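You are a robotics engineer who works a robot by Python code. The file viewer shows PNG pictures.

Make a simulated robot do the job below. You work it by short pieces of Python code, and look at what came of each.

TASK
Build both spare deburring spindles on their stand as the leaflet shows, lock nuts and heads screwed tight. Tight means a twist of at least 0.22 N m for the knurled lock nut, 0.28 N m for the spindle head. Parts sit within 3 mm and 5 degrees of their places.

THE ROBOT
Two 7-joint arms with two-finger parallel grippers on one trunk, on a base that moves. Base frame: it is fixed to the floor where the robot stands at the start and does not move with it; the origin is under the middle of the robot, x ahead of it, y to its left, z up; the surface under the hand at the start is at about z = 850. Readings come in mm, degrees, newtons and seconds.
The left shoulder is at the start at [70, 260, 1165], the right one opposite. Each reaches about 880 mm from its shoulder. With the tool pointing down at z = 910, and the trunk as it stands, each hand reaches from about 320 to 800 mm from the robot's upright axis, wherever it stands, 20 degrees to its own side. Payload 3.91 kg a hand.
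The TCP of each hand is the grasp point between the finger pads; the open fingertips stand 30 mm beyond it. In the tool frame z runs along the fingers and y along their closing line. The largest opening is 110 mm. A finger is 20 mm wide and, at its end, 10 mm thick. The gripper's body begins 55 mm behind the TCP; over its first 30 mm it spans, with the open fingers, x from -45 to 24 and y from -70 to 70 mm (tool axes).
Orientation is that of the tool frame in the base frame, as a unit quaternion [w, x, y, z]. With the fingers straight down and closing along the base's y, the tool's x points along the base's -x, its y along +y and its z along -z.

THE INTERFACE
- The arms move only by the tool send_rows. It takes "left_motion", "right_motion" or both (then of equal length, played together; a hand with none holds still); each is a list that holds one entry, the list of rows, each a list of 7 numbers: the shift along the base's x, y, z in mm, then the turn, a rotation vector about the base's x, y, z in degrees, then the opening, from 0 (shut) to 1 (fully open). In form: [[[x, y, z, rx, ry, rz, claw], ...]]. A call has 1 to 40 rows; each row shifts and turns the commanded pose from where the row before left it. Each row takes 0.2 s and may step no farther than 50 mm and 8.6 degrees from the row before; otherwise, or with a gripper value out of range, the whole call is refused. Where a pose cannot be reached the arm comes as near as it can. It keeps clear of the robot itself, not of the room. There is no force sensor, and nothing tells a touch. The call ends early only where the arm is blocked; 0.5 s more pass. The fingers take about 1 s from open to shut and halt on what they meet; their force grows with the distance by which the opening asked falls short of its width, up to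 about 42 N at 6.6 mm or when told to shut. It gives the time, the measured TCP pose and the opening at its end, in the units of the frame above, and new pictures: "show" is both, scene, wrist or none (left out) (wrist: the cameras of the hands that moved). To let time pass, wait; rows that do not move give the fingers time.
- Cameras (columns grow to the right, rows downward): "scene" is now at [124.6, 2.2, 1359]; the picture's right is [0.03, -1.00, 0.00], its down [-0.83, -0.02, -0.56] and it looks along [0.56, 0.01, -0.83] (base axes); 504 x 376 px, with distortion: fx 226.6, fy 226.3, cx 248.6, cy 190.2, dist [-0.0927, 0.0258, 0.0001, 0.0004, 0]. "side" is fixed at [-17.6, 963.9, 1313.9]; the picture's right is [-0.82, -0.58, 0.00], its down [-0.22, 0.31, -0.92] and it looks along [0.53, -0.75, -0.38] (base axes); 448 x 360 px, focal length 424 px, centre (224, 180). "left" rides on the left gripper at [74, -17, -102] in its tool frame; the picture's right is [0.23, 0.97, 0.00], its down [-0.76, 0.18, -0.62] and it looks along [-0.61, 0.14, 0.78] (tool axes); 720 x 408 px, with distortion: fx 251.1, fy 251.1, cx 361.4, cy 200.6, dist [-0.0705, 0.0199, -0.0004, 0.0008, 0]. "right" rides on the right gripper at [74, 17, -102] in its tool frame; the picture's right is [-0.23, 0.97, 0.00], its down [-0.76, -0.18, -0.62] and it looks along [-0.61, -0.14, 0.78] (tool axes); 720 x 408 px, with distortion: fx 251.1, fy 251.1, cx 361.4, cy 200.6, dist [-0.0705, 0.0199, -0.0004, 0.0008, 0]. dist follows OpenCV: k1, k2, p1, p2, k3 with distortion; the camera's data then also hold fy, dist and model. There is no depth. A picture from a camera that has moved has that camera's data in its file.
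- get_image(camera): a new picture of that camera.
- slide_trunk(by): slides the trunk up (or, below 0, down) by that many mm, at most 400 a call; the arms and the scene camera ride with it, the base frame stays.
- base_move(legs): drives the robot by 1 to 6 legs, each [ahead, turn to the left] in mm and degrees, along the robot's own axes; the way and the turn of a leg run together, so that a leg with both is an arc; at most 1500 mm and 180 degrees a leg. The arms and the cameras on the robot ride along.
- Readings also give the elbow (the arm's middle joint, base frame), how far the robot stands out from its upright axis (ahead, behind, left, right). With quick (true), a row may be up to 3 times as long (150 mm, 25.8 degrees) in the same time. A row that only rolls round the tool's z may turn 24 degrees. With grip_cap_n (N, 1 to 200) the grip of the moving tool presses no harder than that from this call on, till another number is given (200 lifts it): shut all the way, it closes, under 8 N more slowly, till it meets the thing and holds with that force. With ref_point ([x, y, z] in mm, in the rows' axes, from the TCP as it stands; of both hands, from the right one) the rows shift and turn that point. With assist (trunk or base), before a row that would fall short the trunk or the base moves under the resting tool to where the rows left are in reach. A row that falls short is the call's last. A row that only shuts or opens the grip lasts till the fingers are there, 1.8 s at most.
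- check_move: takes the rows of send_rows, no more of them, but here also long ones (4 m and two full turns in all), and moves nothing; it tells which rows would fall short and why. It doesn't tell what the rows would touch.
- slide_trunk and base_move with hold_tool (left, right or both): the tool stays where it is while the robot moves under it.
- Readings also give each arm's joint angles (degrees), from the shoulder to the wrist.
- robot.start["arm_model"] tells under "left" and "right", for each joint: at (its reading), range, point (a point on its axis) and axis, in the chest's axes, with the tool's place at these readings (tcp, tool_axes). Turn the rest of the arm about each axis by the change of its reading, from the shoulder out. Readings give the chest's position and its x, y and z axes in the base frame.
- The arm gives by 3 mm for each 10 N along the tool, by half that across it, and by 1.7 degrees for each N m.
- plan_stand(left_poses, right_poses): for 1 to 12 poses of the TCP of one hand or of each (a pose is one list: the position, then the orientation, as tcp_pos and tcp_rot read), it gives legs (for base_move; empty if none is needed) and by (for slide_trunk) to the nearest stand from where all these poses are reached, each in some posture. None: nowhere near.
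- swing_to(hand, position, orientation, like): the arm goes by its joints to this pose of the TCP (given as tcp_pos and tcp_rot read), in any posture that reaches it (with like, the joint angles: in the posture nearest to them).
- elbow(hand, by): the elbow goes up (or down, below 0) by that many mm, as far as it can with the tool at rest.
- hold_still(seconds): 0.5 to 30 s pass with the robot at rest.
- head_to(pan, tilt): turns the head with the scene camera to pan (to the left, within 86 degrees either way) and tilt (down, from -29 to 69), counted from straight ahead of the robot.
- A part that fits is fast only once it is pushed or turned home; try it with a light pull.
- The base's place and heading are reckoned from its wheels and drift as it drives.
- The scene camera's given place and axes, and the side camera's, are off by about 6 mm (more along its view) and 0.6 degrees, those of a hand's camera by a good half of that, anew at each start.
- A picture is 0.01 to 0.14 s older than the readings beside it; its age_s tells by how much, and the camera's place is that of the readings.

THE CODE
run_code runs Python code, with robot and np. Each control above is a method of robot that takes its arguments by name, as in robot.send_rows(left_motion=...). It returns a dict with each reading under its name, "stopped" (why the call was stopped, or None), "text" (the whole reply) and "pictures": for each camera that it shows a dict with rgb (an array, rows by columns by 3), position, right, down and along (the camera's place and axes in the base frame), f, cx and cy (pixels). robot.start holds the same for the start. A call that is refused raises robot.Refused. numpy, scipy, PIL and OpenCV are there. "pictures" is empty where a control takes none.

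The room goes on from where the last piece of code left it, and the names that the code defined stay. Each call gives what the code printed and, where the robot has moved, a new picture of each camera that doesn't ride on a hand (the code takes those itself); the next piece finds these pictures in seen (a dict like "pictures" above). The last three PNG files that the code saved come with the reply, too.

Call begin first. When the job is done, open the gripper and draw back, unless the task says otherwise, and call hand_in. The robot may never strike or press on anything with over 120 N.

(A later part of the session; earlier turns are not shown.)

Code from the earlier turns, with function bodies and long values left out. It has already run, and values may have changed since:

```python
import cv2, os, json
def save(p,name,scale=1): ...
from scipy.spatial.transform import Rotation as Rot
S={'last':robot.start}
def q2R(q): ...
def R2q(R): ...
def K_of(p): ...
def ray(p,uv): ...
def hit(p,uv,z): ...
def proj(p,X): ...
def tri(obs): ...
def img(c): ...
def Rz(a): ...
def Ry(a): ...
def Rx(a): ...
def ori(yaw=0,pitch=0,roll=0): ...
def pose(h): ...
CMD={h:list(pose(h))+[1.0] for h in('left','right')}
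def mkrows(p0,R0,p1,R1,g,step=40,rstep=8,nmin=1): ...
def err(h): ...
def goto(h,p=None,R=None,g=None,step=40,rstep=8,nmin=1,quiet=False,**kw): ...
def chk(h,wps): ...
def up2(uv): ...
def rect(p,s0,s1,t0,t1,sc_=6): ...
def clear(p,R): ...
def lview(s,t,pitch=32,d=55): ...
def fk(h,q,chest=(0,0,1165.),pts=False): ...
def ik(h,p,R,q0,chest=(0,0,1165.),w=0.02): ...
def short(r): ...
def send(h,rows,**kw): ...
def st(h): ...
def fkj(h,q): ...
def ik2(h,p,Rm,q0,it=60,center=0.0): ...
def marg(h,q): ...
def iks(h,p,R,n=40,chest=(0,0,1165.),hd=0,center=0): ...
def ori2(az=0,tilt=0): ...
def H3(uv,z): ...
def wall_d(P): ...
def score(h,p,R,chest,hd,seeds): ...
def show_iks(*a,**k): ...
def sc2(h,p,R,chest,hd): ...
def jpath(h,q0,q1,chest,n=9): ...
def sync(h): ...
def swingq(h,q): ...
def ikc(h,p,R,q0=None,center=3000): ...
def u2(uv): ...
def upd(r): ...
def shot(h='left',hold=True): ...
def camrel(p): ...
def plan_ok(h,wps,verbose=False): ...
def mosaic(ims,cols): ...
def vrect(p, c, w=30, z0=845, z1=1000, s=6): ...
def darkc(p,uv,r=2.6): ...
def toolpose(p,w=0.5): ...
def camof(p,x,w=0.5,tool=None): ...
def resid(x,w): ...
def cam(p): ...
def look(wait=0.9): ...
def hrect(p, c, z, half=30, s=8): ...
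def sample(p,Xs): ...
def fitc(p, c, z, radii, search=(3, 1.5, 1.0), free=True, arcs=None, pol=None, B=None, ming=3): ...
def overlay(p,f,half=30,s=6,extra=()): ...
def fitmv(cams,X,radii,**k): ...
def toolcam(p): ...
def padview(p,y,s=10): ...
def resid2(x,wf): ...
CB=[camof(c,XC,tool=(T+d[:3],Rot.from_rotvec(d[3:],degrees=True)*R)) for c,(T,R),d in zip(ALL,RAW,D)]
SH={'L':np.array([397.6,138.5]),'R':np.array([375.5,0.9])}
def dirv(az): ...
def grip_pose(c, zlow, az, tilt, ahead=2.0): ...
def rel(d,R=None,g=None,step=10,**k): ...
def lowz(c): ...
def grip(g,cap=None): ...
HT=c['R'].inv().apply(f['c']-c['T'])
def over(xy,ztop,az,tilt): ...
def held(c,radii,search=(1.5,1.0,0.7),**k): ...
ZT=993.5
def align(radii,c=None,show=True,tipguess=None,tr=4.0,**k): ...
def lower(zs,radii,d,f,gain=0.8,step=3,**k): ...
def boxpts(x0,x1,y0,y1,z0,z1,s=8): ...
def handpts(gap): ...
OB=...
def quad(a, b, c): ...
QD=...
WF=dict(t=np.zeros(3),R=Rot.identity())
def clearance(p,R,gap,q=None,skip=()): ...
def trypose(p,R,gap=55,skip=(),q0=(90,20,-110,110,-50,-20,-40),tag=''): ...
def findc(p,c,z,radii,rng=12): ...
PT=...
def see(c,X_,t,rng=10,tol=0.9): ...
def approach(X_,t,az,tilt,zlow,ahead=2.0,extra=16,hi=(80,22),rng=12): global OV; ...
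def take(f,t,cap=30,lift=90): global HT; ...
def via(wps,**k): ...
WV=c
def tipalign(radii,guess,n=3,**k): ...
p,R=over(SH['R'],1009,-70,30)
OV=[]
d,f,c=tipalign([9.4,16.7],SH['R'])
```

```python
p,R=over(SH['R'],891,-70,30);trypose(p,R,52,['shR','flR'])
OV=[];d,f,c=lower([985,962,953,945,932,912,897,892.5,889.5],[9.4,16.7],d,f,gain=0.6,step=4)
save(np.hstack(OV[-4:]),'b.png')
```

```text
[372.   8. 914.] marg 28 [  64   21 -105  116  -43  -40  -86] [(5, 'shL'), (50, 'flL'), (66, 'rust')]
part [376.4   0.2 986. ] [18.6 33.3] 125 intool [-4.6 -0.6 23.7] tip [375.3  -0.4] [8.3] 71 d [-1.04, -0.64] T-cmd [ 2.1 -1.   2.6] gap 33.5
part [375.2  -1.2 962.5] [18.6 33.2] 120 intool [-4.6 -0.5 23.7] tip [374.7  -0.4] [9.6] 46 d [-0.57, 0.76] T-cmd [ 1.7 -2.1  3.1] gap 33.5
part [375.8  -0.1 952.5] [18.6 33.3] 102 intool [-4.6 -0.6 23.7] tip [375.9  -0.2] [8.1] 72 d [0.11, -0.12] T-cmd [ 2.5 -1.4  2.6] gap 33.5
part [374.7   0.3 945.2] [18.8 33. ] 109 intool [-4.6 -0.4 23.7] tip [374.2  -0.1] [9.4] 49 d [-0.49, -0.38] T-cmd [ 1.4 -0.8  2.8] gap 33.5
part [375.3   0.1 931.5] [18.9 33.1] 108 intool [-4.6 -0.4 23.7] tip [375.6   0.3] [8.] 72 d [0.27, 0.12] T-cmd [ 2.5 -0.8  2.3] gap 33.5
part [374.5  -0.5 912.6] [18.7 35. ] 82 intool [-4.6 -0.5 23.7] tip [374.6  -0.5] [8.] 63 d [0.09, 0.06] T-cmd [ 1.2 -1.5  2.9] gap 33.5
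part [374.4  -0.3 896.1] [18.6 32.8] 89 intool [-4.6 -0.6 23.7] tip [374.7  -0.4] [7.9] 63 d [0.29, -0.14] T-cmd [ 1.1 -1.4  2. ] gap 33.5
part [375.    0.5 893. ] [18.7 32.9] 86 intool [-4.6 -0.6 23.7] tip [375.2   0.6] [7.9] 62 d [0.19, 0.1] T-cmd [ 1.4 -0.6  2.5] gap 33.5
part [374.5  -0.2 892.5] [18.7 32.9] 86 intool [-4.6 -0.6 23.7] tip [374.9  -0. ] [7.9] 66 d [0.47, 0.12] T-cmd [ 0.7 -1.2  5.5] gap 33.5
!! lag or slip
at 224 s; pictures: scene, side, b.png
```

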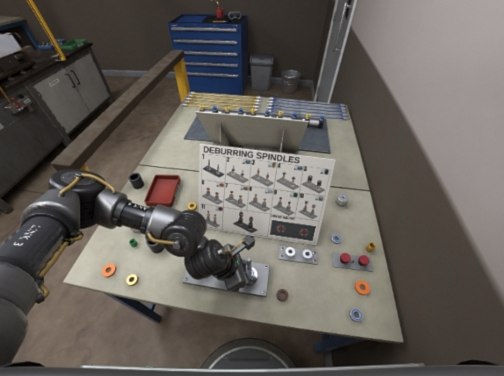

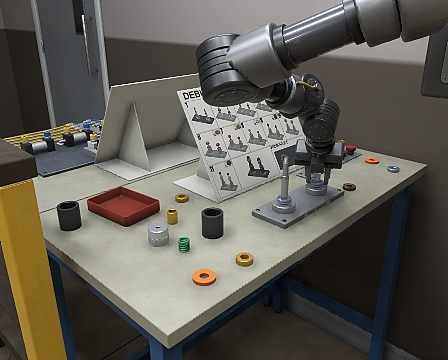

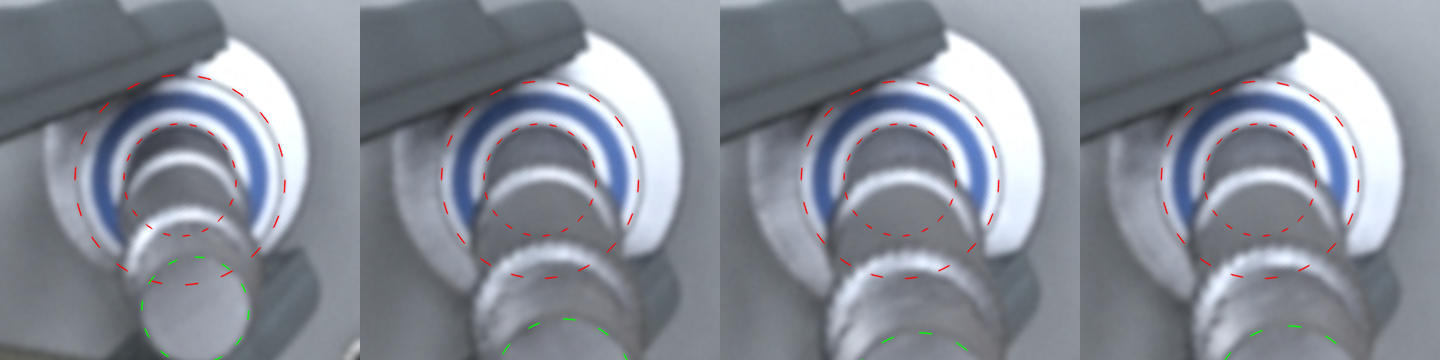

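```python
def release(od,up=2.5,extra=16,lift=None):
    rel([0,0,up],quiet=True);grip((od+extra)/110);rel([0,0,25],step=8,quiet=True)
    rel([0,0,max(10,1055-CMD['left'][0][2])],step=25)
release(35)
for az in(-60,-30,0,30,50):
    p,R=grip_pose(OB['spcA'],861,az,30,3);trypose(p,R,42,['spcA'],tag=az)
```

```text
gap 51.5
left t 228.1 p [ 370.9    9.  1055.9] err [0.6 0.9 0.9] [ 0.2 -0.1  0.2] gap 51.5 J [  90   15 -106  132  -55  -31  -52] elb [ 443  334 1339] cz 1351.9
-60 [583. 332. 892.] marg 41 [  71   47 -106   77  -32    9 -120] [(21, 'houA'), (22, 'tray'), (31, 'headA')]
-30 [579. 328. 892.] marg 47 [  66   50 -100   89  -30  -16  -92] [(13, 'houA'), (30, 'headA'), (31, 'tray')]
0 [578. 324. 892.] marg 47 [ 66  46 -99  93 -37 -37 -58] [(16, 'houA'), (24, 'headA'), (36, 'tray')]
30 [579. 319. 892.] marg 26 [  72   35 -106   88  -58  -44  -10] [(13, 'houA'), (24, 'tray'), (31, 'headA')]
50 [581. 317. 892.] marg 14 [  75   26 -111   80  -70  -37   18] [(13, 'houA'), (21, 'tray'), (34, 'headA')]
at 228 s; pictures: scene, side
```

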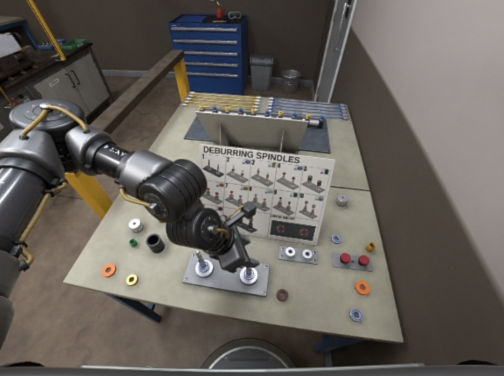

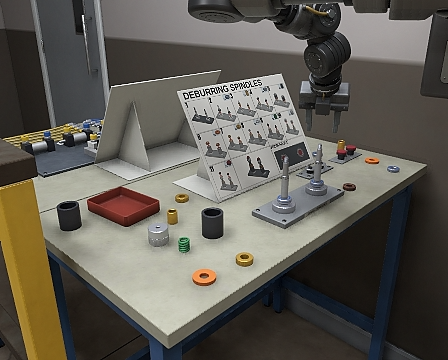

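```python
def plan2(wps,gap,skip=()):
    q=np.array(S['last']['left_joint angles']);p0,R0,_=CMD['left'];mm=99;cl=(999,'')
    for p,R in wps:
        n=max(1,int(np.ceil(np.linalg.norm(np.array(p)-p0)/30)),int((R*R0.inv()).magnitude()*57.3/12))
        rv=(R*R0.inv()).as_rotvec()
        for i in range(1,n+1):
            pp=p0+(np.array(p)-p0)*i/n;RR=Rot.from_rotvec(rv*i/n)*R0
            q,e,P=ikc('left',pp,RR,q);m=marg('left',q) if e<1 else -e;mm=min(mm,m);cl=min(cl,clearance(pp,RR,gap,q,skip)[0])
        p0=np.array(p,float);R0=R
    return round(mm,1),cl
def via(wps,g=None,step=30,rstep=6,skip=(),mincl=12,minm=1):
    g=CMD['left'][2] if g is None else g
    m,cl=plan2(wps,max(S['last']['left_finger_gap'],g*110),skip);print('path',m,cl)
    if m<minm or cl[0]<mincl: plan_ok('left',wps,True);raise RuntimeError('path')
    p0,R0,_=CMD['left'];rows=[]
    for p,R in wps: rows+=mkrows(p0,R0,p,R,g,step,rstep);p0=np.array(p,float);R0=R
    send('left',rows);st('left')
p,R=grip_pose(OB['spcA'],861,-60,30,3)
via([((440,200,1070),ori2(-70,30)),(p+[0,0,140],R)])
f,c=approach(OB['spcA'][:2],PT['spc'],-60,30,861,ahead=3,extra=18,hi=(80,30))
save(c,'a.png',2);save(np.hstack(OV[-4:]),'b.png')
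```

```text
path 10.1 (37, 'shR')
left t 231.4 p [ 584.   331.6 1034.3] err [ 1.3 -0.2  2.3] [ 0.2  0.3 -0. ] gap 51.5 J [  87   54 -104   92  -46    9 -111] elb [ 315  550 1334] cz 1353.6
  seen [587.4 323.1 878. ] score 0.88 d [18.  23.5] n 144 T-cmd [ 0.8 -1.   2.8]
  seen [586.8 323.  878. ] score 0.91 d [18.3 23.4] n 144 T-cmd [ 0.5 -1.2  2.2]
  seen [587.5 322.9 878. ] score 0.91 d [18.5 23.5] n 144 T-cmd [ 1.4 -1.6  1.8]
  to go [-0.2  0.3  0.4]
at 238 s; pictures: scene, side, a.png, b.png
```

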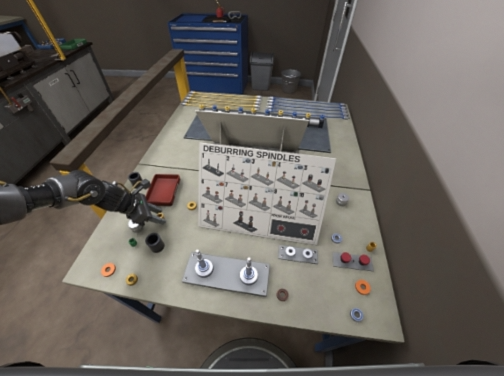

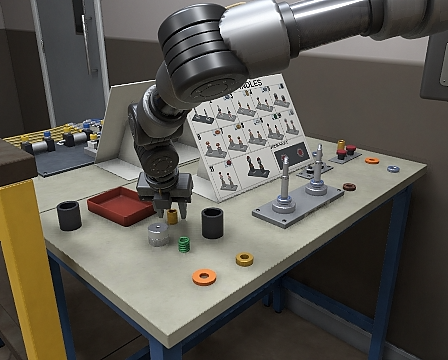

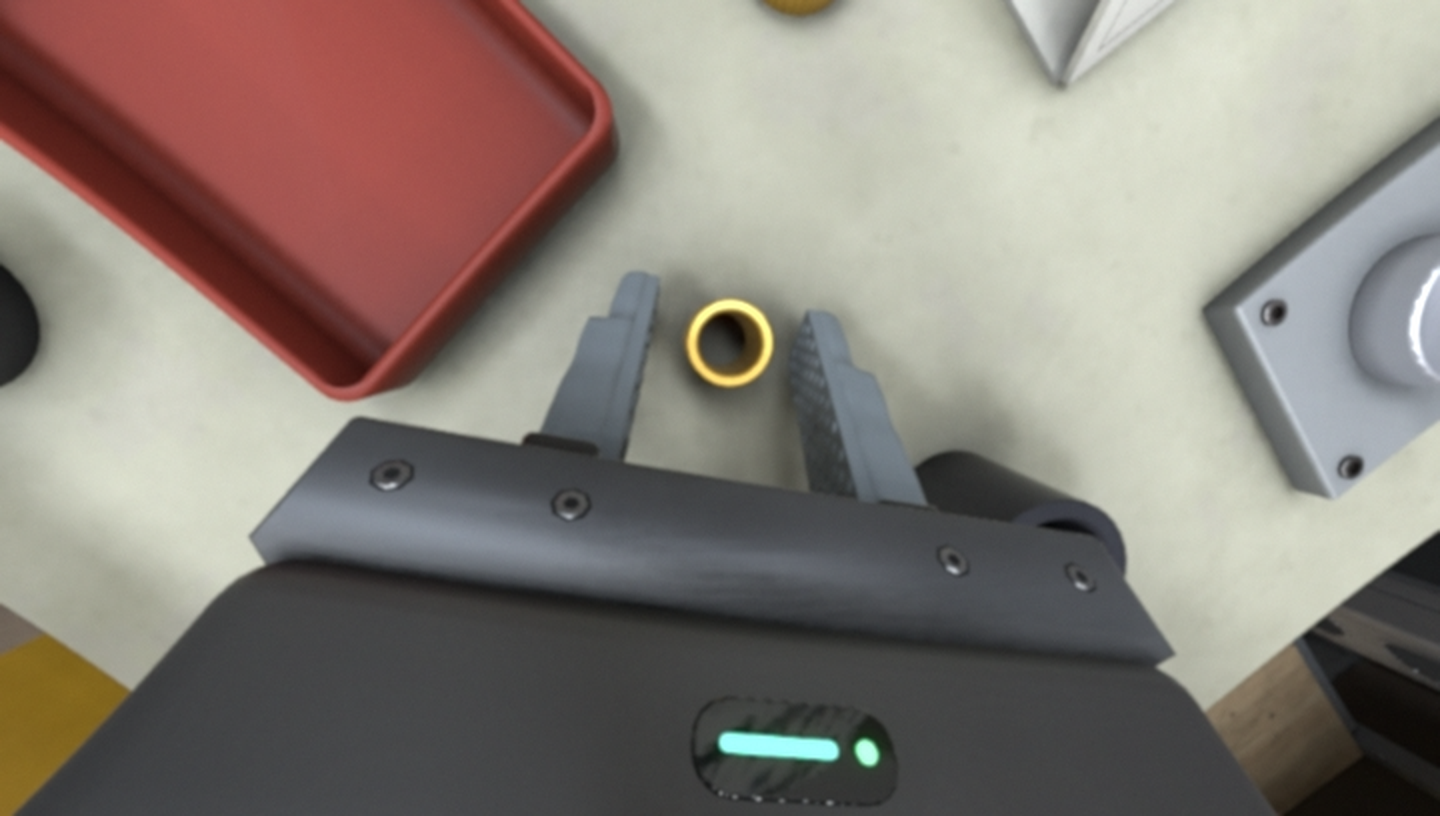

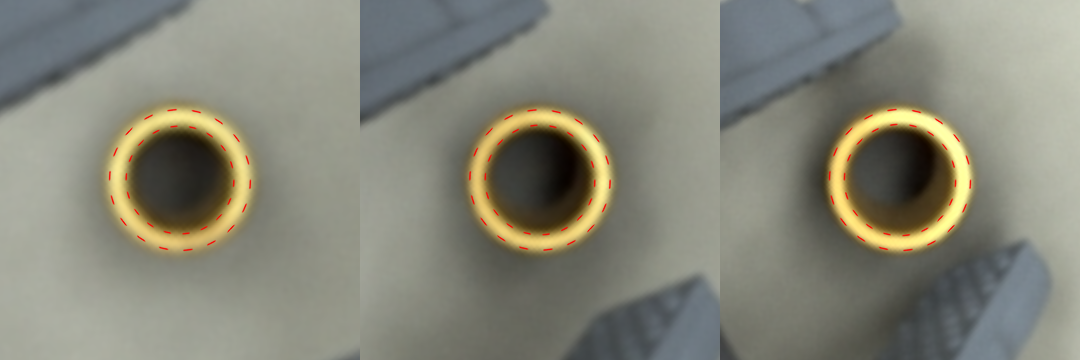

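```python
f,c=take(f,PT['spc'],lift=160);del OB['spcA']
p,R=over(SH['L'],1050,-80,30);via([(p,R)])
p,R=over(SH['L'],1028,-80,30);goto('left',p,R,step=10,quiet=True)
def tipalign(radii,guess,n=3,**k):
    for i in range(n):
        c=look();X1,s_=findc(c,guess,ZT,[4.0],4)
        d,f,c=align(radii,c=c,tipguess=X1,**k)
        if np.linalg.norm(d)<0.8: break
        if np.linalg.norm(d)>6: raise RuntimeError('far')
        if i<n-1: rel([*(0.8*d),0],quiet=True)
    return d,f,c
d,f,c=tipalign([9.2,11.7],SH['L'])
save(np.hstack(OV[-4:]),'b.png')
```

```text
gap 27.5
gap 23.2
in tool [ 1.1 -0.3 15.9] [18.6 23.6] 139
in tool [ 1.2 -0.4 15.9] [19.  23.1] 140 23.2
path 10.3 (38, 'shL')
left t 246.5 p [ 398.   145.6 1065. ] err [ 2.4 -1.7  1.8] [ 0.2 -0.1  0.3] gap 23.2 J [  90   45 -104  134  -50  -13  -88] elb [ 358  504 1341] cz 1350.5
part [ 399.2  136.3 1029.7] [19.  22.9] 126 intool [ 1.2 -0.4 15.9] tip [398. 138.] [7.9] 72 d [-1.2, 1.69] T-cmd [ 1.5 -2.3  1.7] gap 23.2
part [ 398.5  138.1 1029.5] [18.9 22.9] 126 intool [ 1.2 -0.4 15.9] tip [398.1 138.3] [7.8] 72 d [-0.34, 0.22] T-cmd [ 1.7 -1.9  1.6] gap 23.2
at 250 s; pictures: scene, side, b.png
```

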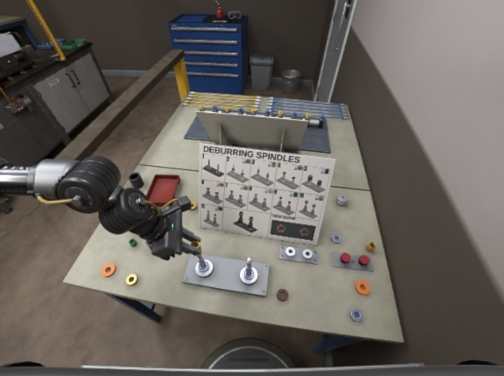

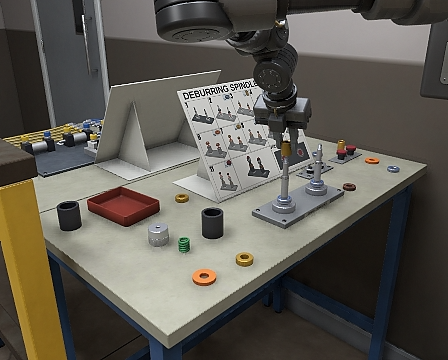

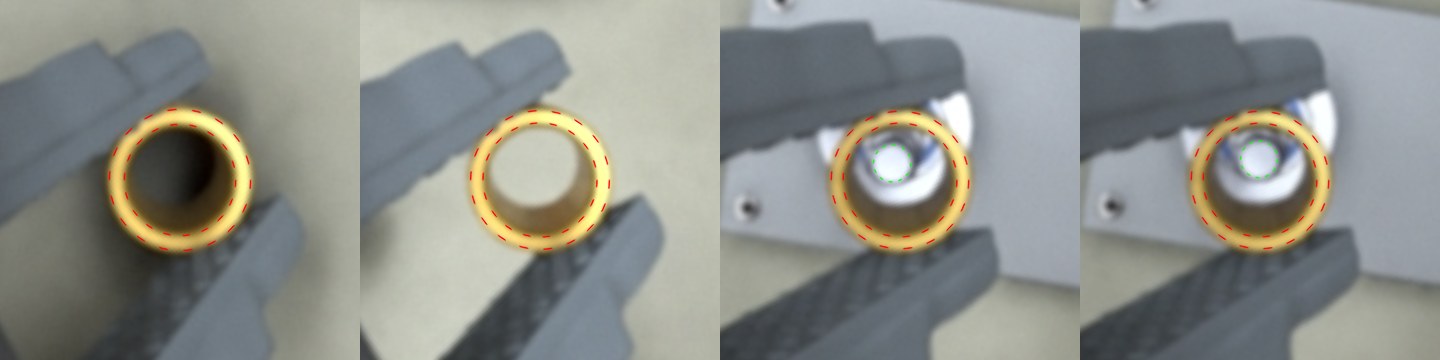

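```python
OV=[];d,f,c=lower([1003,981,972,962,945,928,921.5,918],[9.4,11.5],d,f,gain=0.6,step=4)
save(np.hstack(OV[-4:]),'b.png')
```

```text
part [ 397.5  138.1 1003.3] [18.9 23. ] 125 intool [ 1.2 -0.4 15.9] tip [397.8 138.5] [8.1] 72 d [0.3, 0.34] T-cmd [ 1.  -2.   1.9] gap 23.2
part [397.  139.3 981.5] [18.8 23.1] 125 intool [ 1.1 -0.4 15.9] tip [397.1 139.6] [8.4] 72 d [0.05, 0.27] T-cmd [ 0.4 -1.   2.4] gap 23.2
part [397.3 139.2 972.2] [18.8 23.2] 119 intool [ 1.1 -0.3 15.9] tip [397.1 139. ] [8.3] 72 d [-0.15, -0.21] T-cmd [ 0.7 -1.2  2.6] gap 23.2
part [397.3 139.  961.6] [18.9 23.4] 98 intool [ 1.1 -0.3 15.9] tip [397.2 138.8] [8.] 72 d [-0.06, -0.17] T-cmd [ 0.8 -1.4  2.2] gap 23.2
part [396.4 137.8 945.1] [19.1 23.7] 102 intool [ 1.1 -0.1 15.9] tip [396.7 137.5] [8.2] 72 d [0.32, -0.28] T-cmd [ 0.1 -2.4  2.3] gap 23.2
part [397.2 138.5 927.6] [19.2 23.7] 100 intool [ 1.1 -0.1 15.9] tip [397.4 138.4] [8.] 72 d [0.13, -0.09] T-cmd [ 0.8 -1.6  1.9] gap 23.2
part [397.1 137.2 921.8] [19.2 23.8] 87 intool [ 1.1 -0.1 15.9] tip [397.1 137.4] [8.] 72 d [0.01, 0.2] T-cmd [ 0.6 -2.8  2.2] gap 23.2
part [397.6 137.8 921.8] [19.2 23.7] 93 intool [ 1.1 -0.1 15.9] tip [397.6 138. ] [8.] 72 d [0.04, 0.17] T-cmd [ 1.  -2.2  6. ] gap 23.2
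!! lag or slip
at 266 s; pictures: scene, side, b.png
```

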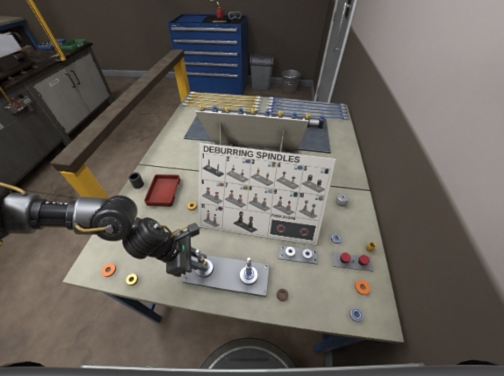

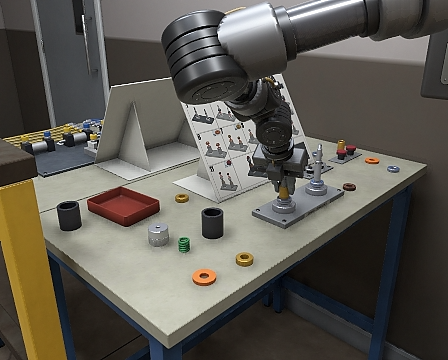

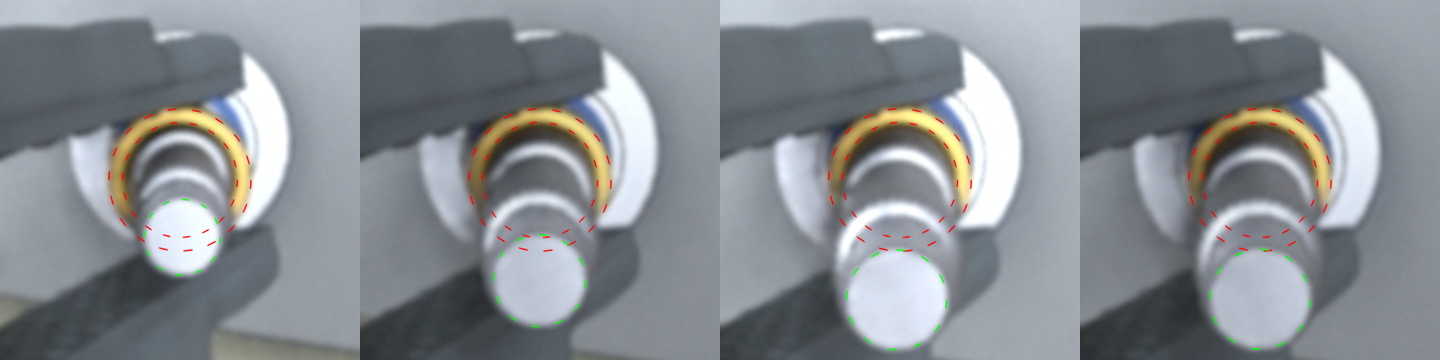

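```python
release(24,up=3.5)
rel([0,0,50],step=25)
def turn_to(hd,ahead=0):
    b0=np.array(S['last']['robot x, y, heading'])
    r=upd(robot.base_move(legs=[[float(ahead),float(hd-b0[2])]]));upd(robot.hold_still(seconds=1.0))
    b1=np.array(S['last']['robot x, y, heading']);print('base',b0,'->',b1,r['stopped'],short(r),S['last']['stands out'])
    Rr=Rz(b1[2]-b0[2])
    for h in CMD:
        CMD[h][0]=Rr.apply(CMD[h][0]-[b0[0],b0[1],0])+[b1[0],b1[1],0];CMD[h][1]=Rr*CMD[h][1]
    st('left');return r
r=turn_to(-40);print(r['text'])
```

```text
gap 39.8
left t 269.9 p [ 394.7  147.5 1057.2] err [-0.1 -1.3  2.2] [ 0.2 -0.1  0.2] gap 39.8 J [  89   45 -104  134  -49  -14  -88] elb [ 358  508 1336] cz 1346.9
left t 270.9 p [ 395.8  148.3 1106. ] err [ 1.  -0.5  1. ] [ 0.2 -0.1  0.2] gap 39.8 J [  96   45 -102  137  -52   -8  -82] elb [ 355  507 1376] cz 1349.1
base [-0.4 -1.8 -0.2] -> [  0.5  -0.8 -38.7] None [] [449.0, 284.0, 579.0, 324.0]
left t 274.4 p [ 400.6 -132.9 1107.9] err [-2.9 -3.9  2.9] [ 0.2 -0.2 -0. ] gap 39.8 J [  96   45 -102  137  -52   -8  -81] elb [ 595  173 1378] cz 1349.4
clock: 273.4
left_tcp_pos: [400.5, -131.4, 1105.3]
left_tcp_rot: [-0.221, -0.493, 0.831, -0.131]
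left_finger_gap: 39.8
left_joint angles: [96.3, 45.3, -102.2, 137.0, -52.1, -7.8, -81.4]
left_elbow: [595.2, 173.2, 1376.8]
right_tcp_pos: [369.3, 80.0, 1868.1]
right_tcp_rot: [0.262, 0.27, 0.541, 0.752]
right_finger_gap: 110.0
right_joint angles: [163.0, -8.1, -90.2, 65.0, -1.8, -0.1, -100.8]
right_elbow: [28.1, -249.3, 1702.8]
trunk travel left (down, up): [-860.0, 80.0]
robot x, y, heading: [0.5, -0.8, -38.7]
stands out: [449.0, 284.0, 580.0, 323.0]
chest position: [-0.3, 1.3, 1349.4]
chest axes: [[0.7794, -0.6265, 0.0002], [0.6265, 0.7794, -0.0009], [0.0004, 0.0009, 1.0]]
head pan, tilt: [-0.1, 49.9]
at 274 s; pictures: scene, side
```

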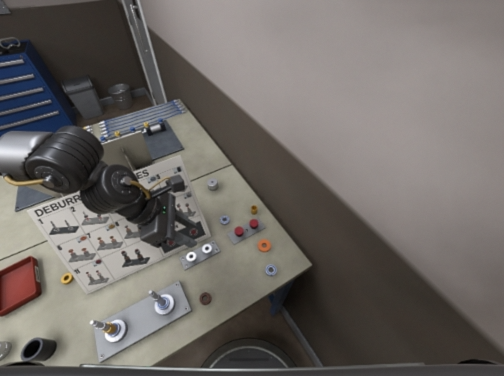

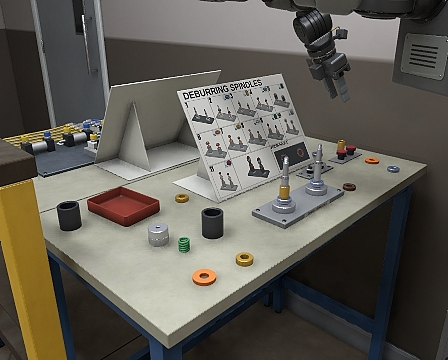

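```python
CMD['left'][0]=pose('left')[0]
for az in(-100,-85,-70,-55):
    p,R=grip_pose(OB['spcB'],861,az,30,3);trypose(p,R,42,['spcB'],tag=az)
via([((400,-230,1040),ori2(-100,25))],g=1.0)
RV=[look()]
via([((340,-290,1000),ori2(-100,25))]);RV.append(look())
via([((450,-330,1000),ori2(-85,25))]);RV.append(look())
save(mosaic([c['rgb'][:270] for c in RV],1),'a.png',1.5)
```

```text
-100 [ 468. -401.  892.] marg 29 [  71    6 -104   62  -37   -6  -99] [(4, 'st2'), (32, 'st1'), (36, 'wall')]
-85 [ 465. -401.  892.] marg 29 [  69    6 -101   66  -38  -19  -86] [(10, 'st2'), (34, 'st1'), (41, 'wall')]
-70 [ 463. -401.  892.] marg 28 [ 68   5 -99  68 -42 -29 -71] [(19, 'st2'), (36, 'st1'), (46, 'wall')]
-55 [ 461. -402.  892.] marg 24 [ 67   1 -98  66 -47 -38 -55] [(25, 'st2'), (35, 'st1'), (37, 'wall')]
path 10.2 (94, 'leaf')
left t 275.7 p [ 400. -229. 1038.] err [-0.  1. -2.] [ 0.2 -0.  -0.5] gap 110.1 J [  89   26 -105  121  -55  -21  -63] elb [ 577   45 1337] cz 1349.4
path 24.8 (84, 'st1')
left t 278.0 p [ 338.7 -289.4  998.3] err [-1.3  0.6 -1.7] [ 0.3 -0.2  0.1] gap 110.1 J [  84   12 -106  112  -55  -26  -59] elb [ 538  -40 1300] cz 1348.2
path 30.8 (61, 'leaf')
left t 280.3 p [ 450.2 -330.1  998.6] err [ 0.2 -0.1 -1.4] [0.4 0.2 0.1] gap 110.1 J [  86   15 -105   95  -53  -18  -61] elb [ 549  -19 1309] cz 1346.1
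at 281 s; pictures: scene, side, a.png
```

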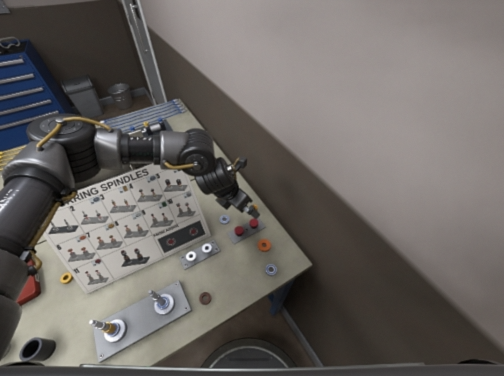

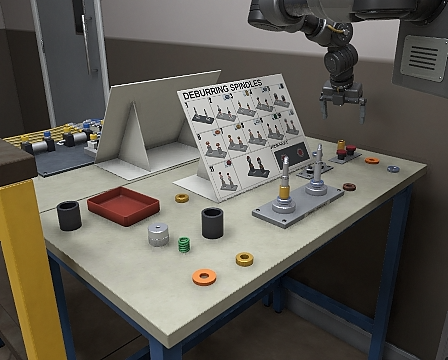

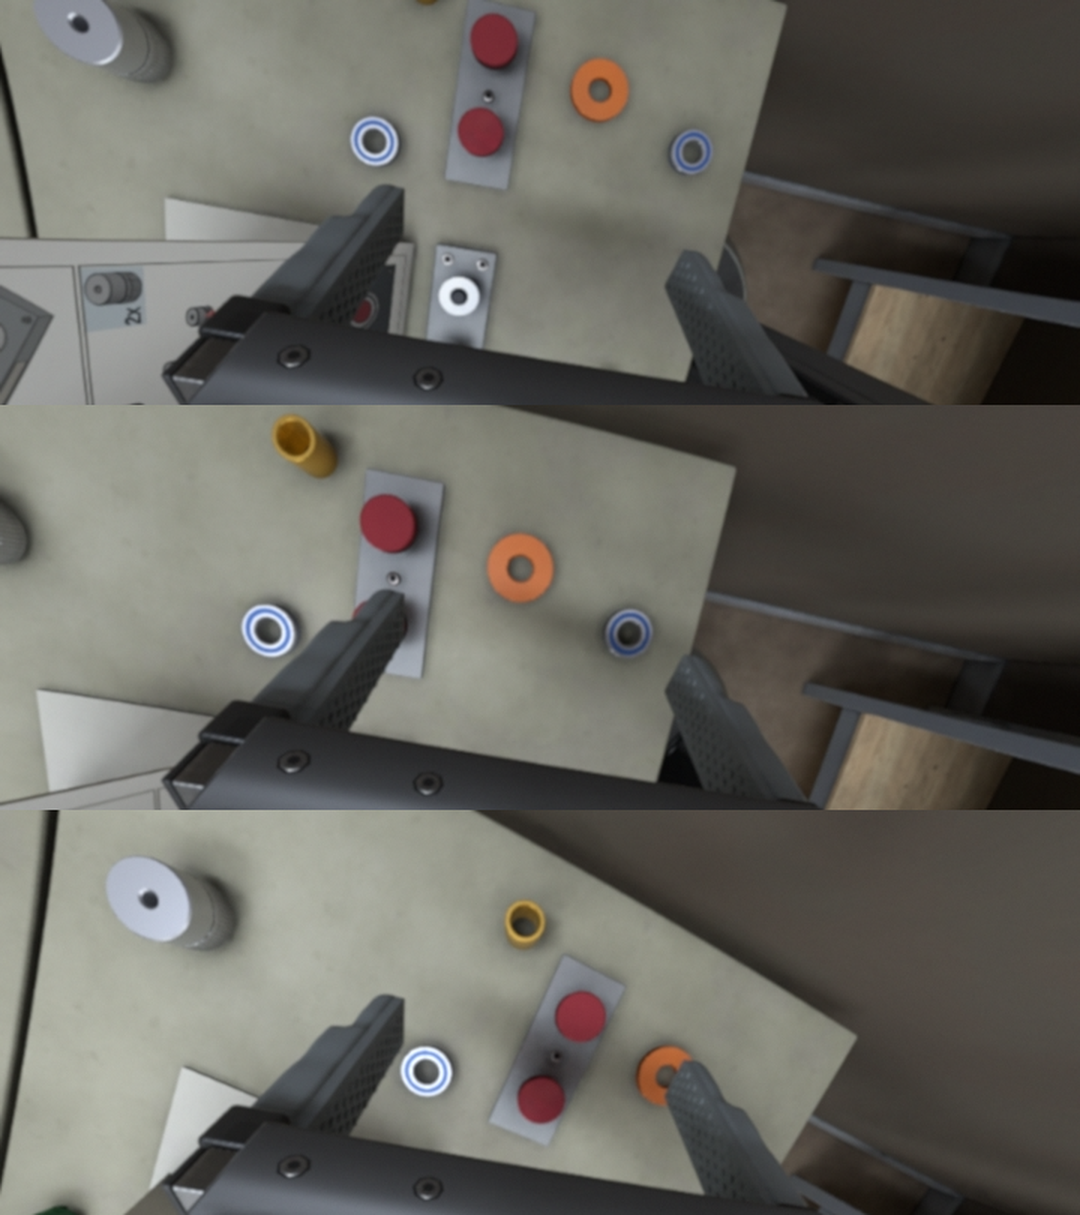

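```python
def m15(i,uv): return (RV[i],(uv[0]/1.5,(uv[1]-405*i)/1.5))
GR={'brg3':[m15(0,(374,141)),m15(1,(269,629)),m15(2,(426,1071))],'brg2':[m15(0,(692,151)),m15(1,(628,633))],'orB':[m15(0,(600,89)),m15(1,(520,568))],'st1':[m15(0,(481,131)),m15(2,(540,1100))],'st2':[m15(0,(493,39)),m15(1,(387,522)),m15(2,(581,1015))],'spcB':[m15(1,(293,437)),m15(2,(525,921))],'headB':[m15(0,(79,22)),m15(2,(149,899))]}
for k,o in GR.items():
    X_,e=tri(o);print(k,X_,np.round(e,1),OB[k][:2]);OB[k][:2]=X_[:2]
for z in(868,872,876): print(hit(RV[0],(459/1.5,296/1.5),z),hit(WV,(541/2,171/2),z))
print('w2',tri([(WV,(270.5,85.5)),(CB[12],(482,44)),(CB[2],(543,166)),(CB[5],(548,181))]))
print('w1',tri([(WV,(203,170)),(CB[12],(440,58)),(CB[2],(512,151)),(CB[11],(314,19)),(CB[9],(168,49))]))
```

```text
brg3 [ 512.5 -298.2  856.9] [0.5 0.4 0.4] [503, -305]
brg2 [ 267.4 -302.7  858.6] [0.2 0.2] [258, -306]
orB [ 344.8 -343.1  855.9] [0.3 0.3] [334, -348]
st1 [ 432.8 -304.3  877.9] [0.3 0.3] [425, -311]
st2 [ 424.6 -364.   877.6] [0.6 0.3 0.7] [416, -369]
spcB [ 474.1 -406.4  879.4] [0.1 0. ] [466, -410]
headB [ 674.2 -354.6  885.5] [0.4 0.4] [660, -362]
[ 450.  -183.2  868. ] [ 445.9 -192.6  868. ]
[ 449.6 -184.2  872. ] [ 444.6 -192.1  872. ]
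[ 449.1 -185.2  876. ] [ 443.2 -191.7  876. ]
w2 (array([ 446. , -192.9,  864.5]), [2.1729548548890465, 0.327142595530104, 1.6743156332315514, 1.6344471349298142])
w1 (array([ 454.4, -136. ,  868.1]), [1.3708829327895602, 0.5894637082514438, 1.3927188068184557, 1.219488416581396, 0.850416104145098])
at 281 s; pictures: none, as the robot has not moved
```

```python
def tomap(X): return (WF['R'].apply([X[0],X[1],0])+WF['t'])[:2]
def frommap(X): return WF['R'].inv().apply(np.array([X[0],X[1],0])-WF['t'])[:2]
def relocal(now,was):
    a=np.degrees(np.arctan2(was[1],was[0])-np.arctan2(now[1],now[0]));WF['R']=Rz(a);WF['t']=np.zeros(3);WF['t'][:2]=np.array(was[:2])-tomap(now);print('frame %.2f deg'%a,WF['t'])
relocal((450,-183.2),(445.9,-192.6))
for k in GR: OB[k][:2]=tomap(OB[k][:2]);print(k,np.round(OB[k],1))
OB['st1'][3]=OB['st2'][3]=879;OB['w1'][:2]=454,-136;OB['w2'][:2]=446,-192.6;OB['w1'][3]=OB['w2'][3]=872
PT['spc']['z']=879
Xs=frommap(OB['spcB'])
p,R=grip_pose(Xs,862,-62,30,3);trypose(p,R,42,['spcB'])
via([(p+[0,0,100],R)],g=42/110)
f,c=approach(Xs,PT['spc'],-62,30,862,ahead=3,extra=18,hi=(70,30))
save(c,'a.png',2);save(np.hstack(OV[-4:]),'b.png')
```

```text
frame -1.21 deg [-0.1  0.1  0. ]
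brg3 [ 505.9 -308.9   18.   860. ]
brg2 [ 260.9 -308.2   18.   860. ]
orB [ 337.4 -350.3   22.   857. ]
st1 [ 426.1 -313.3   16.   885. ]
st2 [ 416.7 -372.9   16.   885. ]
spcB [ 465.3 -416.3   12.   879. ]
headB [ 666.4 -368.7   21.   886. ]
 [ 470. -398.  893.] marg 27 [ 68   4 -99  68 -45 -33 -62] [(27, 'st2'), (38, 'wall'), (43, 'st1')]
path 27.7 (18, 'wall')
left t 282.5 p [ 466.6 -398.9  991.7] err [-3.1 -0.7 -1.3] [0.3 0.1 0.2] gap 75.0 J [  83    4 -103   80  -56  -28  -43] elb [ 508  -78 1288] cz 1347.5
  seen [ 474.  -406.8  879. ] score 0.64 d [17.5 23. ] n 113 T-cmd [-1.6  0.9 -2.1]
  seen [ 474.5 -406.4  879. ] score 0.75 d [18.2 23. ] n 120 T-cmd [-0.1  0.7 -1.2]
  seen [ 474.1 -406.4  879. ] score 0.84 d [18.5 23.2] n 139 T-cmd [-0.9  0.6 -1.6]
  to go [ 0.4 -0.   0.4]
at 289 s; pictures: scene, side, a.png, b.png
```

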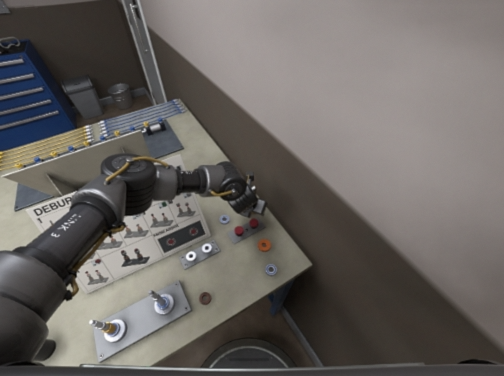

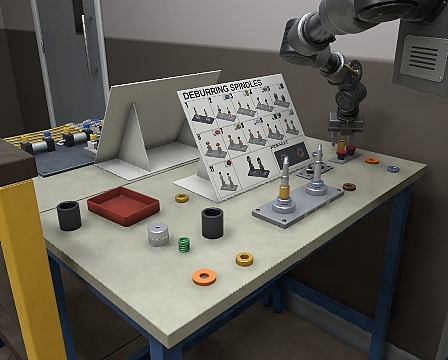

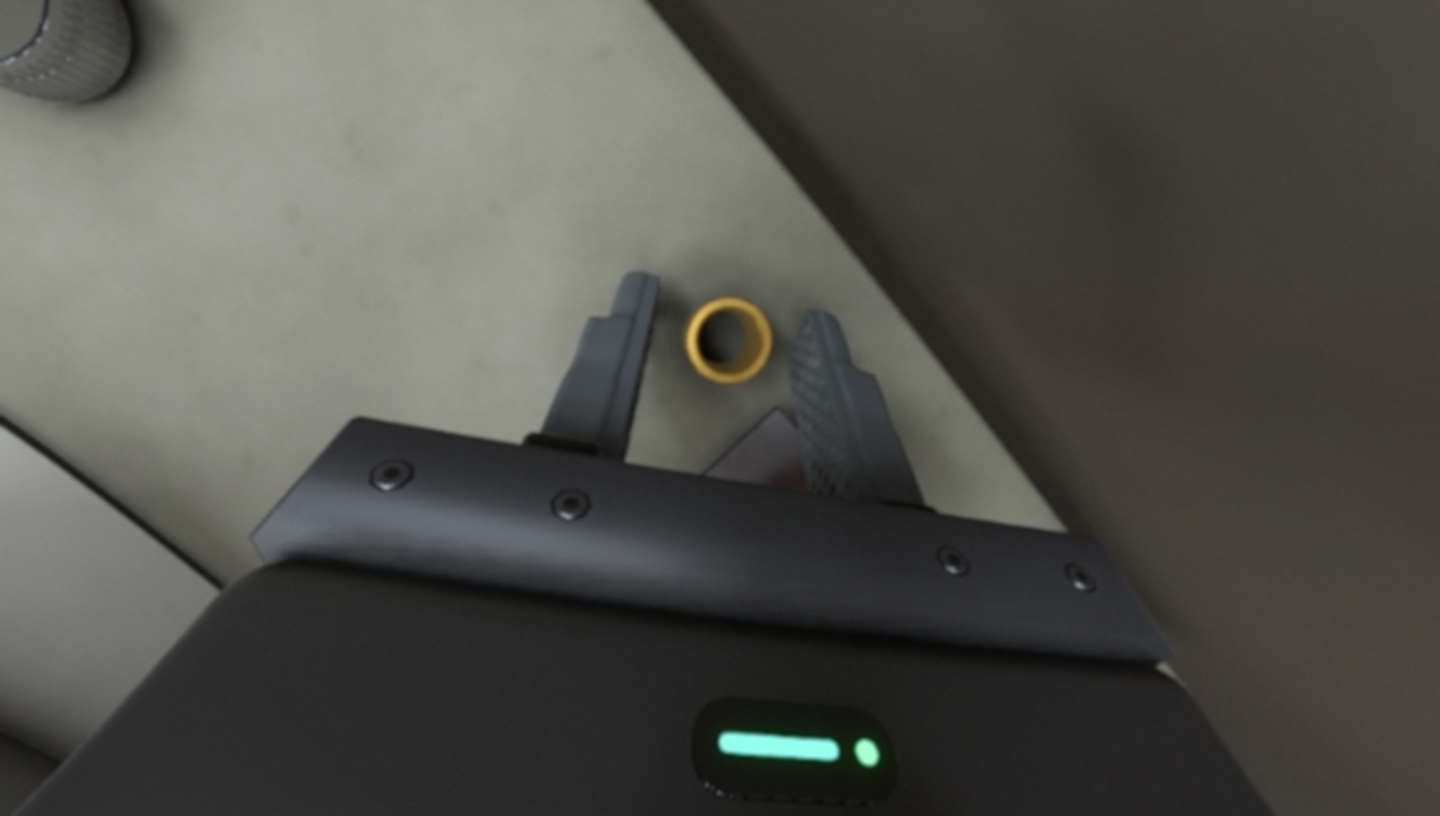

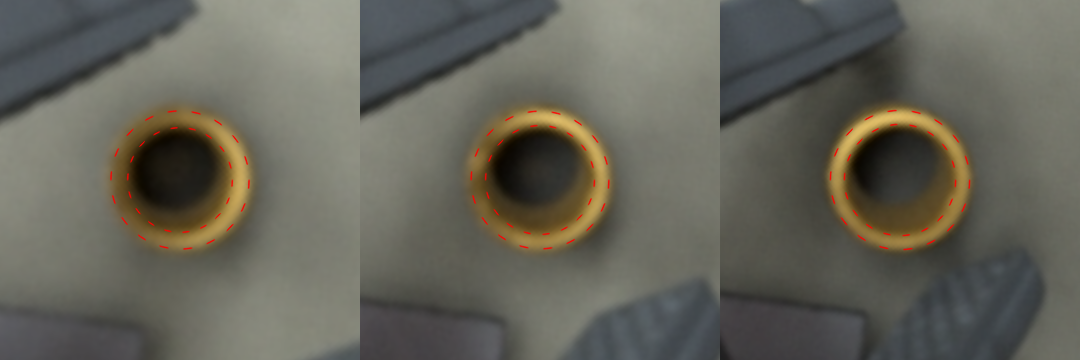

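```python
f,c=take(f,PT['spc'],lift=130);del OB['spcB']
for sh in 'RL':
  for az in(-190,-170,-150,-130,-110):
    for z in(1040,921):
        p,R=over(frommap(SH[sh]),z,az,30);trypose(p,R,40,['sh'+sh,'fl'+sh],q0=(90,40,-105,130,-50,-10,-90),tag='%s %d'%(sh,az))
```

```text
gap 28.1
gap 22.7
in tool [ 1.2 -0.5 17.3] [18.6 23.1] 119
in tool [ 1.1 -0.5 17.2] [19.2 22.9] 121 22.7
R -190 [ 385.    8. 1054.] marg 11 [  97   48 -116  133  -61   18 -158] [(104, 'shL'), (153, 'flL'), (153, 'leaf')]
R -190 [385.   8. 935.] marg 1 [  79   45 -117  119  -58    7 -171] [(62, 'shL'), (80, 'rust'), (81, 'flL')]
R -170 [ 385.   11. 1054.] marg 7 [  92   58 -109  137  -59   13 -143] [(103, 'shL'), (153, 'flL'), (156, 'leaf')]
R -170 [385.  11. 935.] marg 13 [  73   54 -110  123  -54    2 -159] [(52, 'shL'), (77, 'flL'), (82, 'rust')]
R -150 [ 384.   14. 1054.] marg 2 [  87   65 -104  142  -57    5 -128] [(91, 'shL'), (150, 'leaf'), (156, 'flL')]
R -150 [384.  14. 935.] marg 17 [  66   61 -104  127  -48   -6 -146] [(29, 'shL'), (68, 'flL'), (87, 'rust')]
R -130 [ 381.   16. 1054.] marg X8 [ 114   62 -147  144  -30   -7 -118] [(92, 'shL'), (154, 'leaf'), (161, 'flL')]
R -130 [381.  16. 935.] marg 12 [  58   66  -99  132  -41  -16 -133] [(9, 'shL'), (69, 'flL'), (95, 'leaf')]
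R -110 [ 378.   18. 1054.] marg X31 [ 111   66 -147  144  -26  -13 -107] [(100, 'shL'), (167, 'flL'), (167, 'leaf')]
R -110 [378.  18. 935.] marg 7 [  50   69  -97  137  -32  -30 -122] [(25, 'shL'), (75, 'flL'), (97, 'rust')]
L -190 [ 404.  146. 1054.] marg X9 [  77   74  -88  142  -84   18 -172] [(105, 'shR'), (153, 'flR'), (155, 'leaf')]
L -190 [404. 146. 935.] marg X36 [  95   53 -147  130  -47   -1 -172] [(60, 'shR'), (82, 'flR'), (97, 'leaf')]
L -170 [ 404.  149. 1054.] marg 4 [  85   84  -99  140  -73   18 -166] [(105, 'shR'), (155, 'flR'), (158, 'leaf')]
L -170 [404. 149. 935.] marg X13 [  96   67 -147  127  -42    3 -172] [(77, 'shR'), (81, 'flR'), (90, 'houA')]
L -150 [ 403.  152. 1054.] marg 3 [  76   92  -93  141  -65   14 -153] [(106, 'shR'), (152, 'leaf'), (159, 'flR')]
L -150 [403. 152. 935.] marg 4 [  57   83 -101  127  -48    2 -168] [(82, 'flR'), (87, 'houA'), (94, 'leaf')]
L -130 [ 400.  154. 1054.] marg 0 [  59  100  -83  144  -52    7 -141] [(111, 'shR'), (156, 'leaf'), (164, 'flR')]
L -130 [400. 154. 935.] marg 15 [  49   88 -100  129  -33   -3 -156] [(87, 'flR'), (97, 'leaf'), (103, 'houA')]
L -110 [ 398.  156. 1054.] marg X11 [ -14  116  -51  144   -2   -1 -139] [(120, 'shR'), (169, 'flR'), (169, 'leaf')]
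L -110 [398. 156. 935.] marg 11 [  40   92 -101  133  -17  -11 -146] [(97, 'flR'), (109, 'houA'), (110, 'table')]
at 295 s; pictures: scene, side, b.png
```

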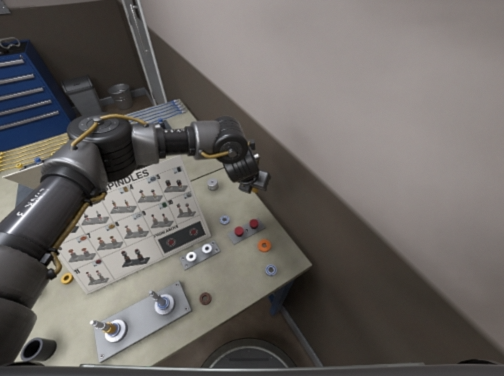

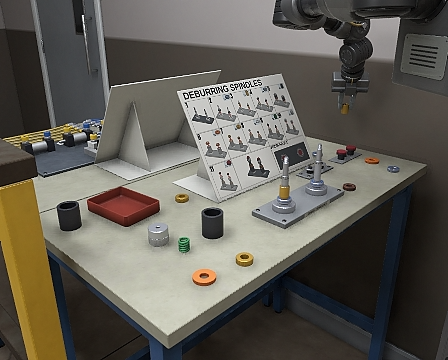

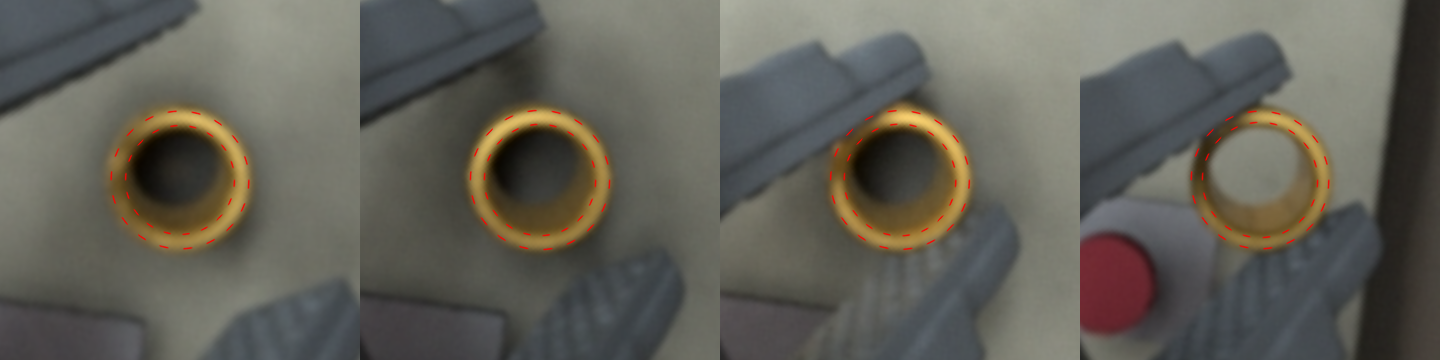

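```python
def travel(pre=()):
    b=S['last']['robot x, y, heading'];H=Rz(b[2])
    via(list(pre)+[(H.apply([420,80,0])+[b[0],b[1],1115],ori2(b[2]-75,30))])
travel([((440,-300,1080),ori2(-85,30))])
turn_to(1.0);CMD['left'][0]=pose('left')[0]
c=look();save(c,'a.png',2)
print(proj(c,[[*SH['R'],892.5],[*SH['R'],ZT],[*SH['L'],ZT],[322.4,-98.2,859]])*2)
X1,s_=findc(c,(322.4,-98.2),859.5,[9,17],15);print(X1,s_)
```

```text
path 12.6 (63, 'wall')
left t 297.1 p [ 378.2 -200.2 1114.5] err [-0.1  0.8 -0.5] [ 0.3  0.  -0.2] gap 22.7 J [ 94  33 -97 131 -56 -11 -70] elb [ 590   93 1371] cz 1348.7
base [  0.5  -0.8 -38.7] -> [2.9 5.6 0.3] None [] [473.0, 284.0, 508.0, 324.0]
left t 300.6 p [ 419.7   81.7 1113.4] err [-2.8 -6.1 -1.6] [ 0.1  0.3 -0.2] gap 22.7 J [ 94  33 -97 131 -56 -11 -70] elb [ 401  442 1370] cz 1349.3
[[798.  261.1]
 [852.2 238.9]
 [687.3 468. ]
 [905.4 181.9]]
[323.9 -93.  859.5] 0.437141
at 301 s; pictures: scene, side, a.png
```

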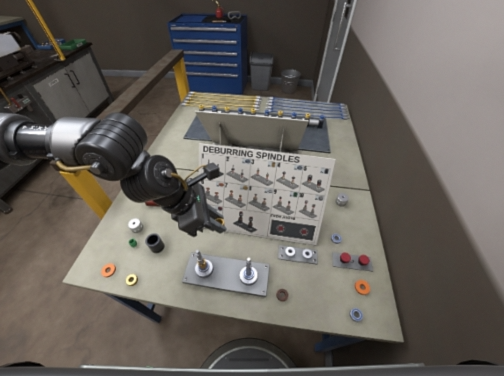

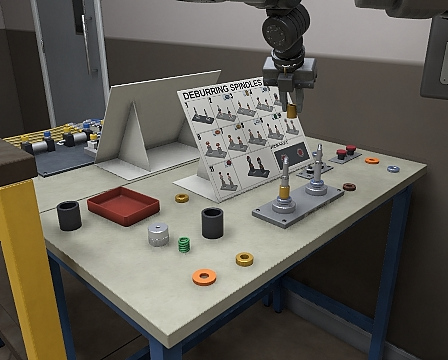

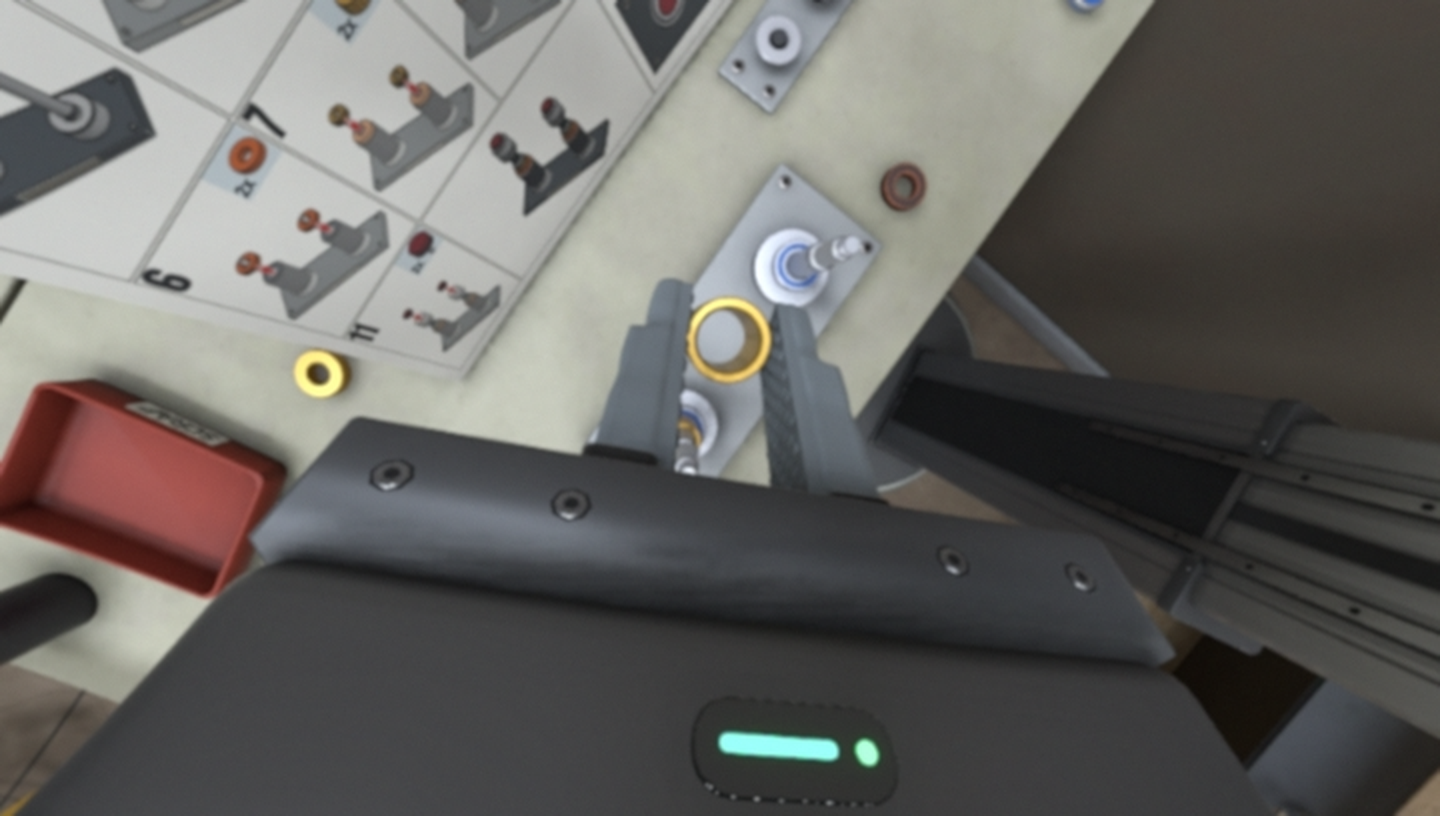

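```python
def loc_flange(c,sh='R'):
    X1,s_=findc(c,frommap(SH[sh]),877.7,[27.1],18);f=fitc(c,X1,877.7,[27.1],search=(1.5,1),free=False);print('flange',f['c'],'%.2f'%s_,f['n'])
    if s_<0.3: raise RuntimeError('no flange')
    relocal(f['c'],SH[sh])
loc_flange(c)
p,R=over(frommap(SH['R']),1050,-62,30);via([(p,R)])
p,R=over(frommap(SH['R']),1029,-62,30);goto('left',p,R,step=10,quiet=True)
OV=[];d,f,c=tipalign([9.4,11.5],frommap(SH['R']))
p,R=over(frommap(SH['R']),920,-62,30);trypose(p,R,40,['shR','flR'])
save(np.hstack(OV[-4:]),'b.png')
```

```text
flange [375.1   3.8 877.7] 0.74 56
frame -0.44 deg [0.4 0.  0. ]
path 8.8 (39, 'shR')
left t 302.8 p [ 369.9   12.4 1063.7] err [-0.2  0.4 -0.7] [0.  0.4 0. ] gap 22.7 J [  90   14 -103  135  -62  -34  -39] elb [ 443  322 1340] cz 1349.3
part [ 374.9    4.7 1029.3] [18.8 22.9] 126 intool [ 1.2 -0.6 17.3] tip [374.3   1.9] [9.] 53 d [-0.58, -2.75] T-cmd [-0.1  0.9  0.4] gap 22.7
part [ 374.6    2.1 1028.4] [18.8 22.9] 126 intool [ 1.2 -0.5 17.3] tip [375.4   1.9] [7.6] 65 d [0.78, -0.25] T-cmd [ 0.1  0.6 -0.6] gap 22.7
part [ 374.6    2.1 1028.5] [18.8 22.9] 125 intool [ 1.2 -0.5 17.3] tip [375.4   1.9] [7.7] 65 d [0.77, -0.19] T-cmd [-0.6  0.8 -0.5] gap 22.7
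 [370.  12. 934.] marg 23 [  68   19 -106  121  -48  -45  -71] [(8, 'shL'), (67, 'flL'), (81, 'rust')]
at 307 s; pictures: scene, side, b.png
```

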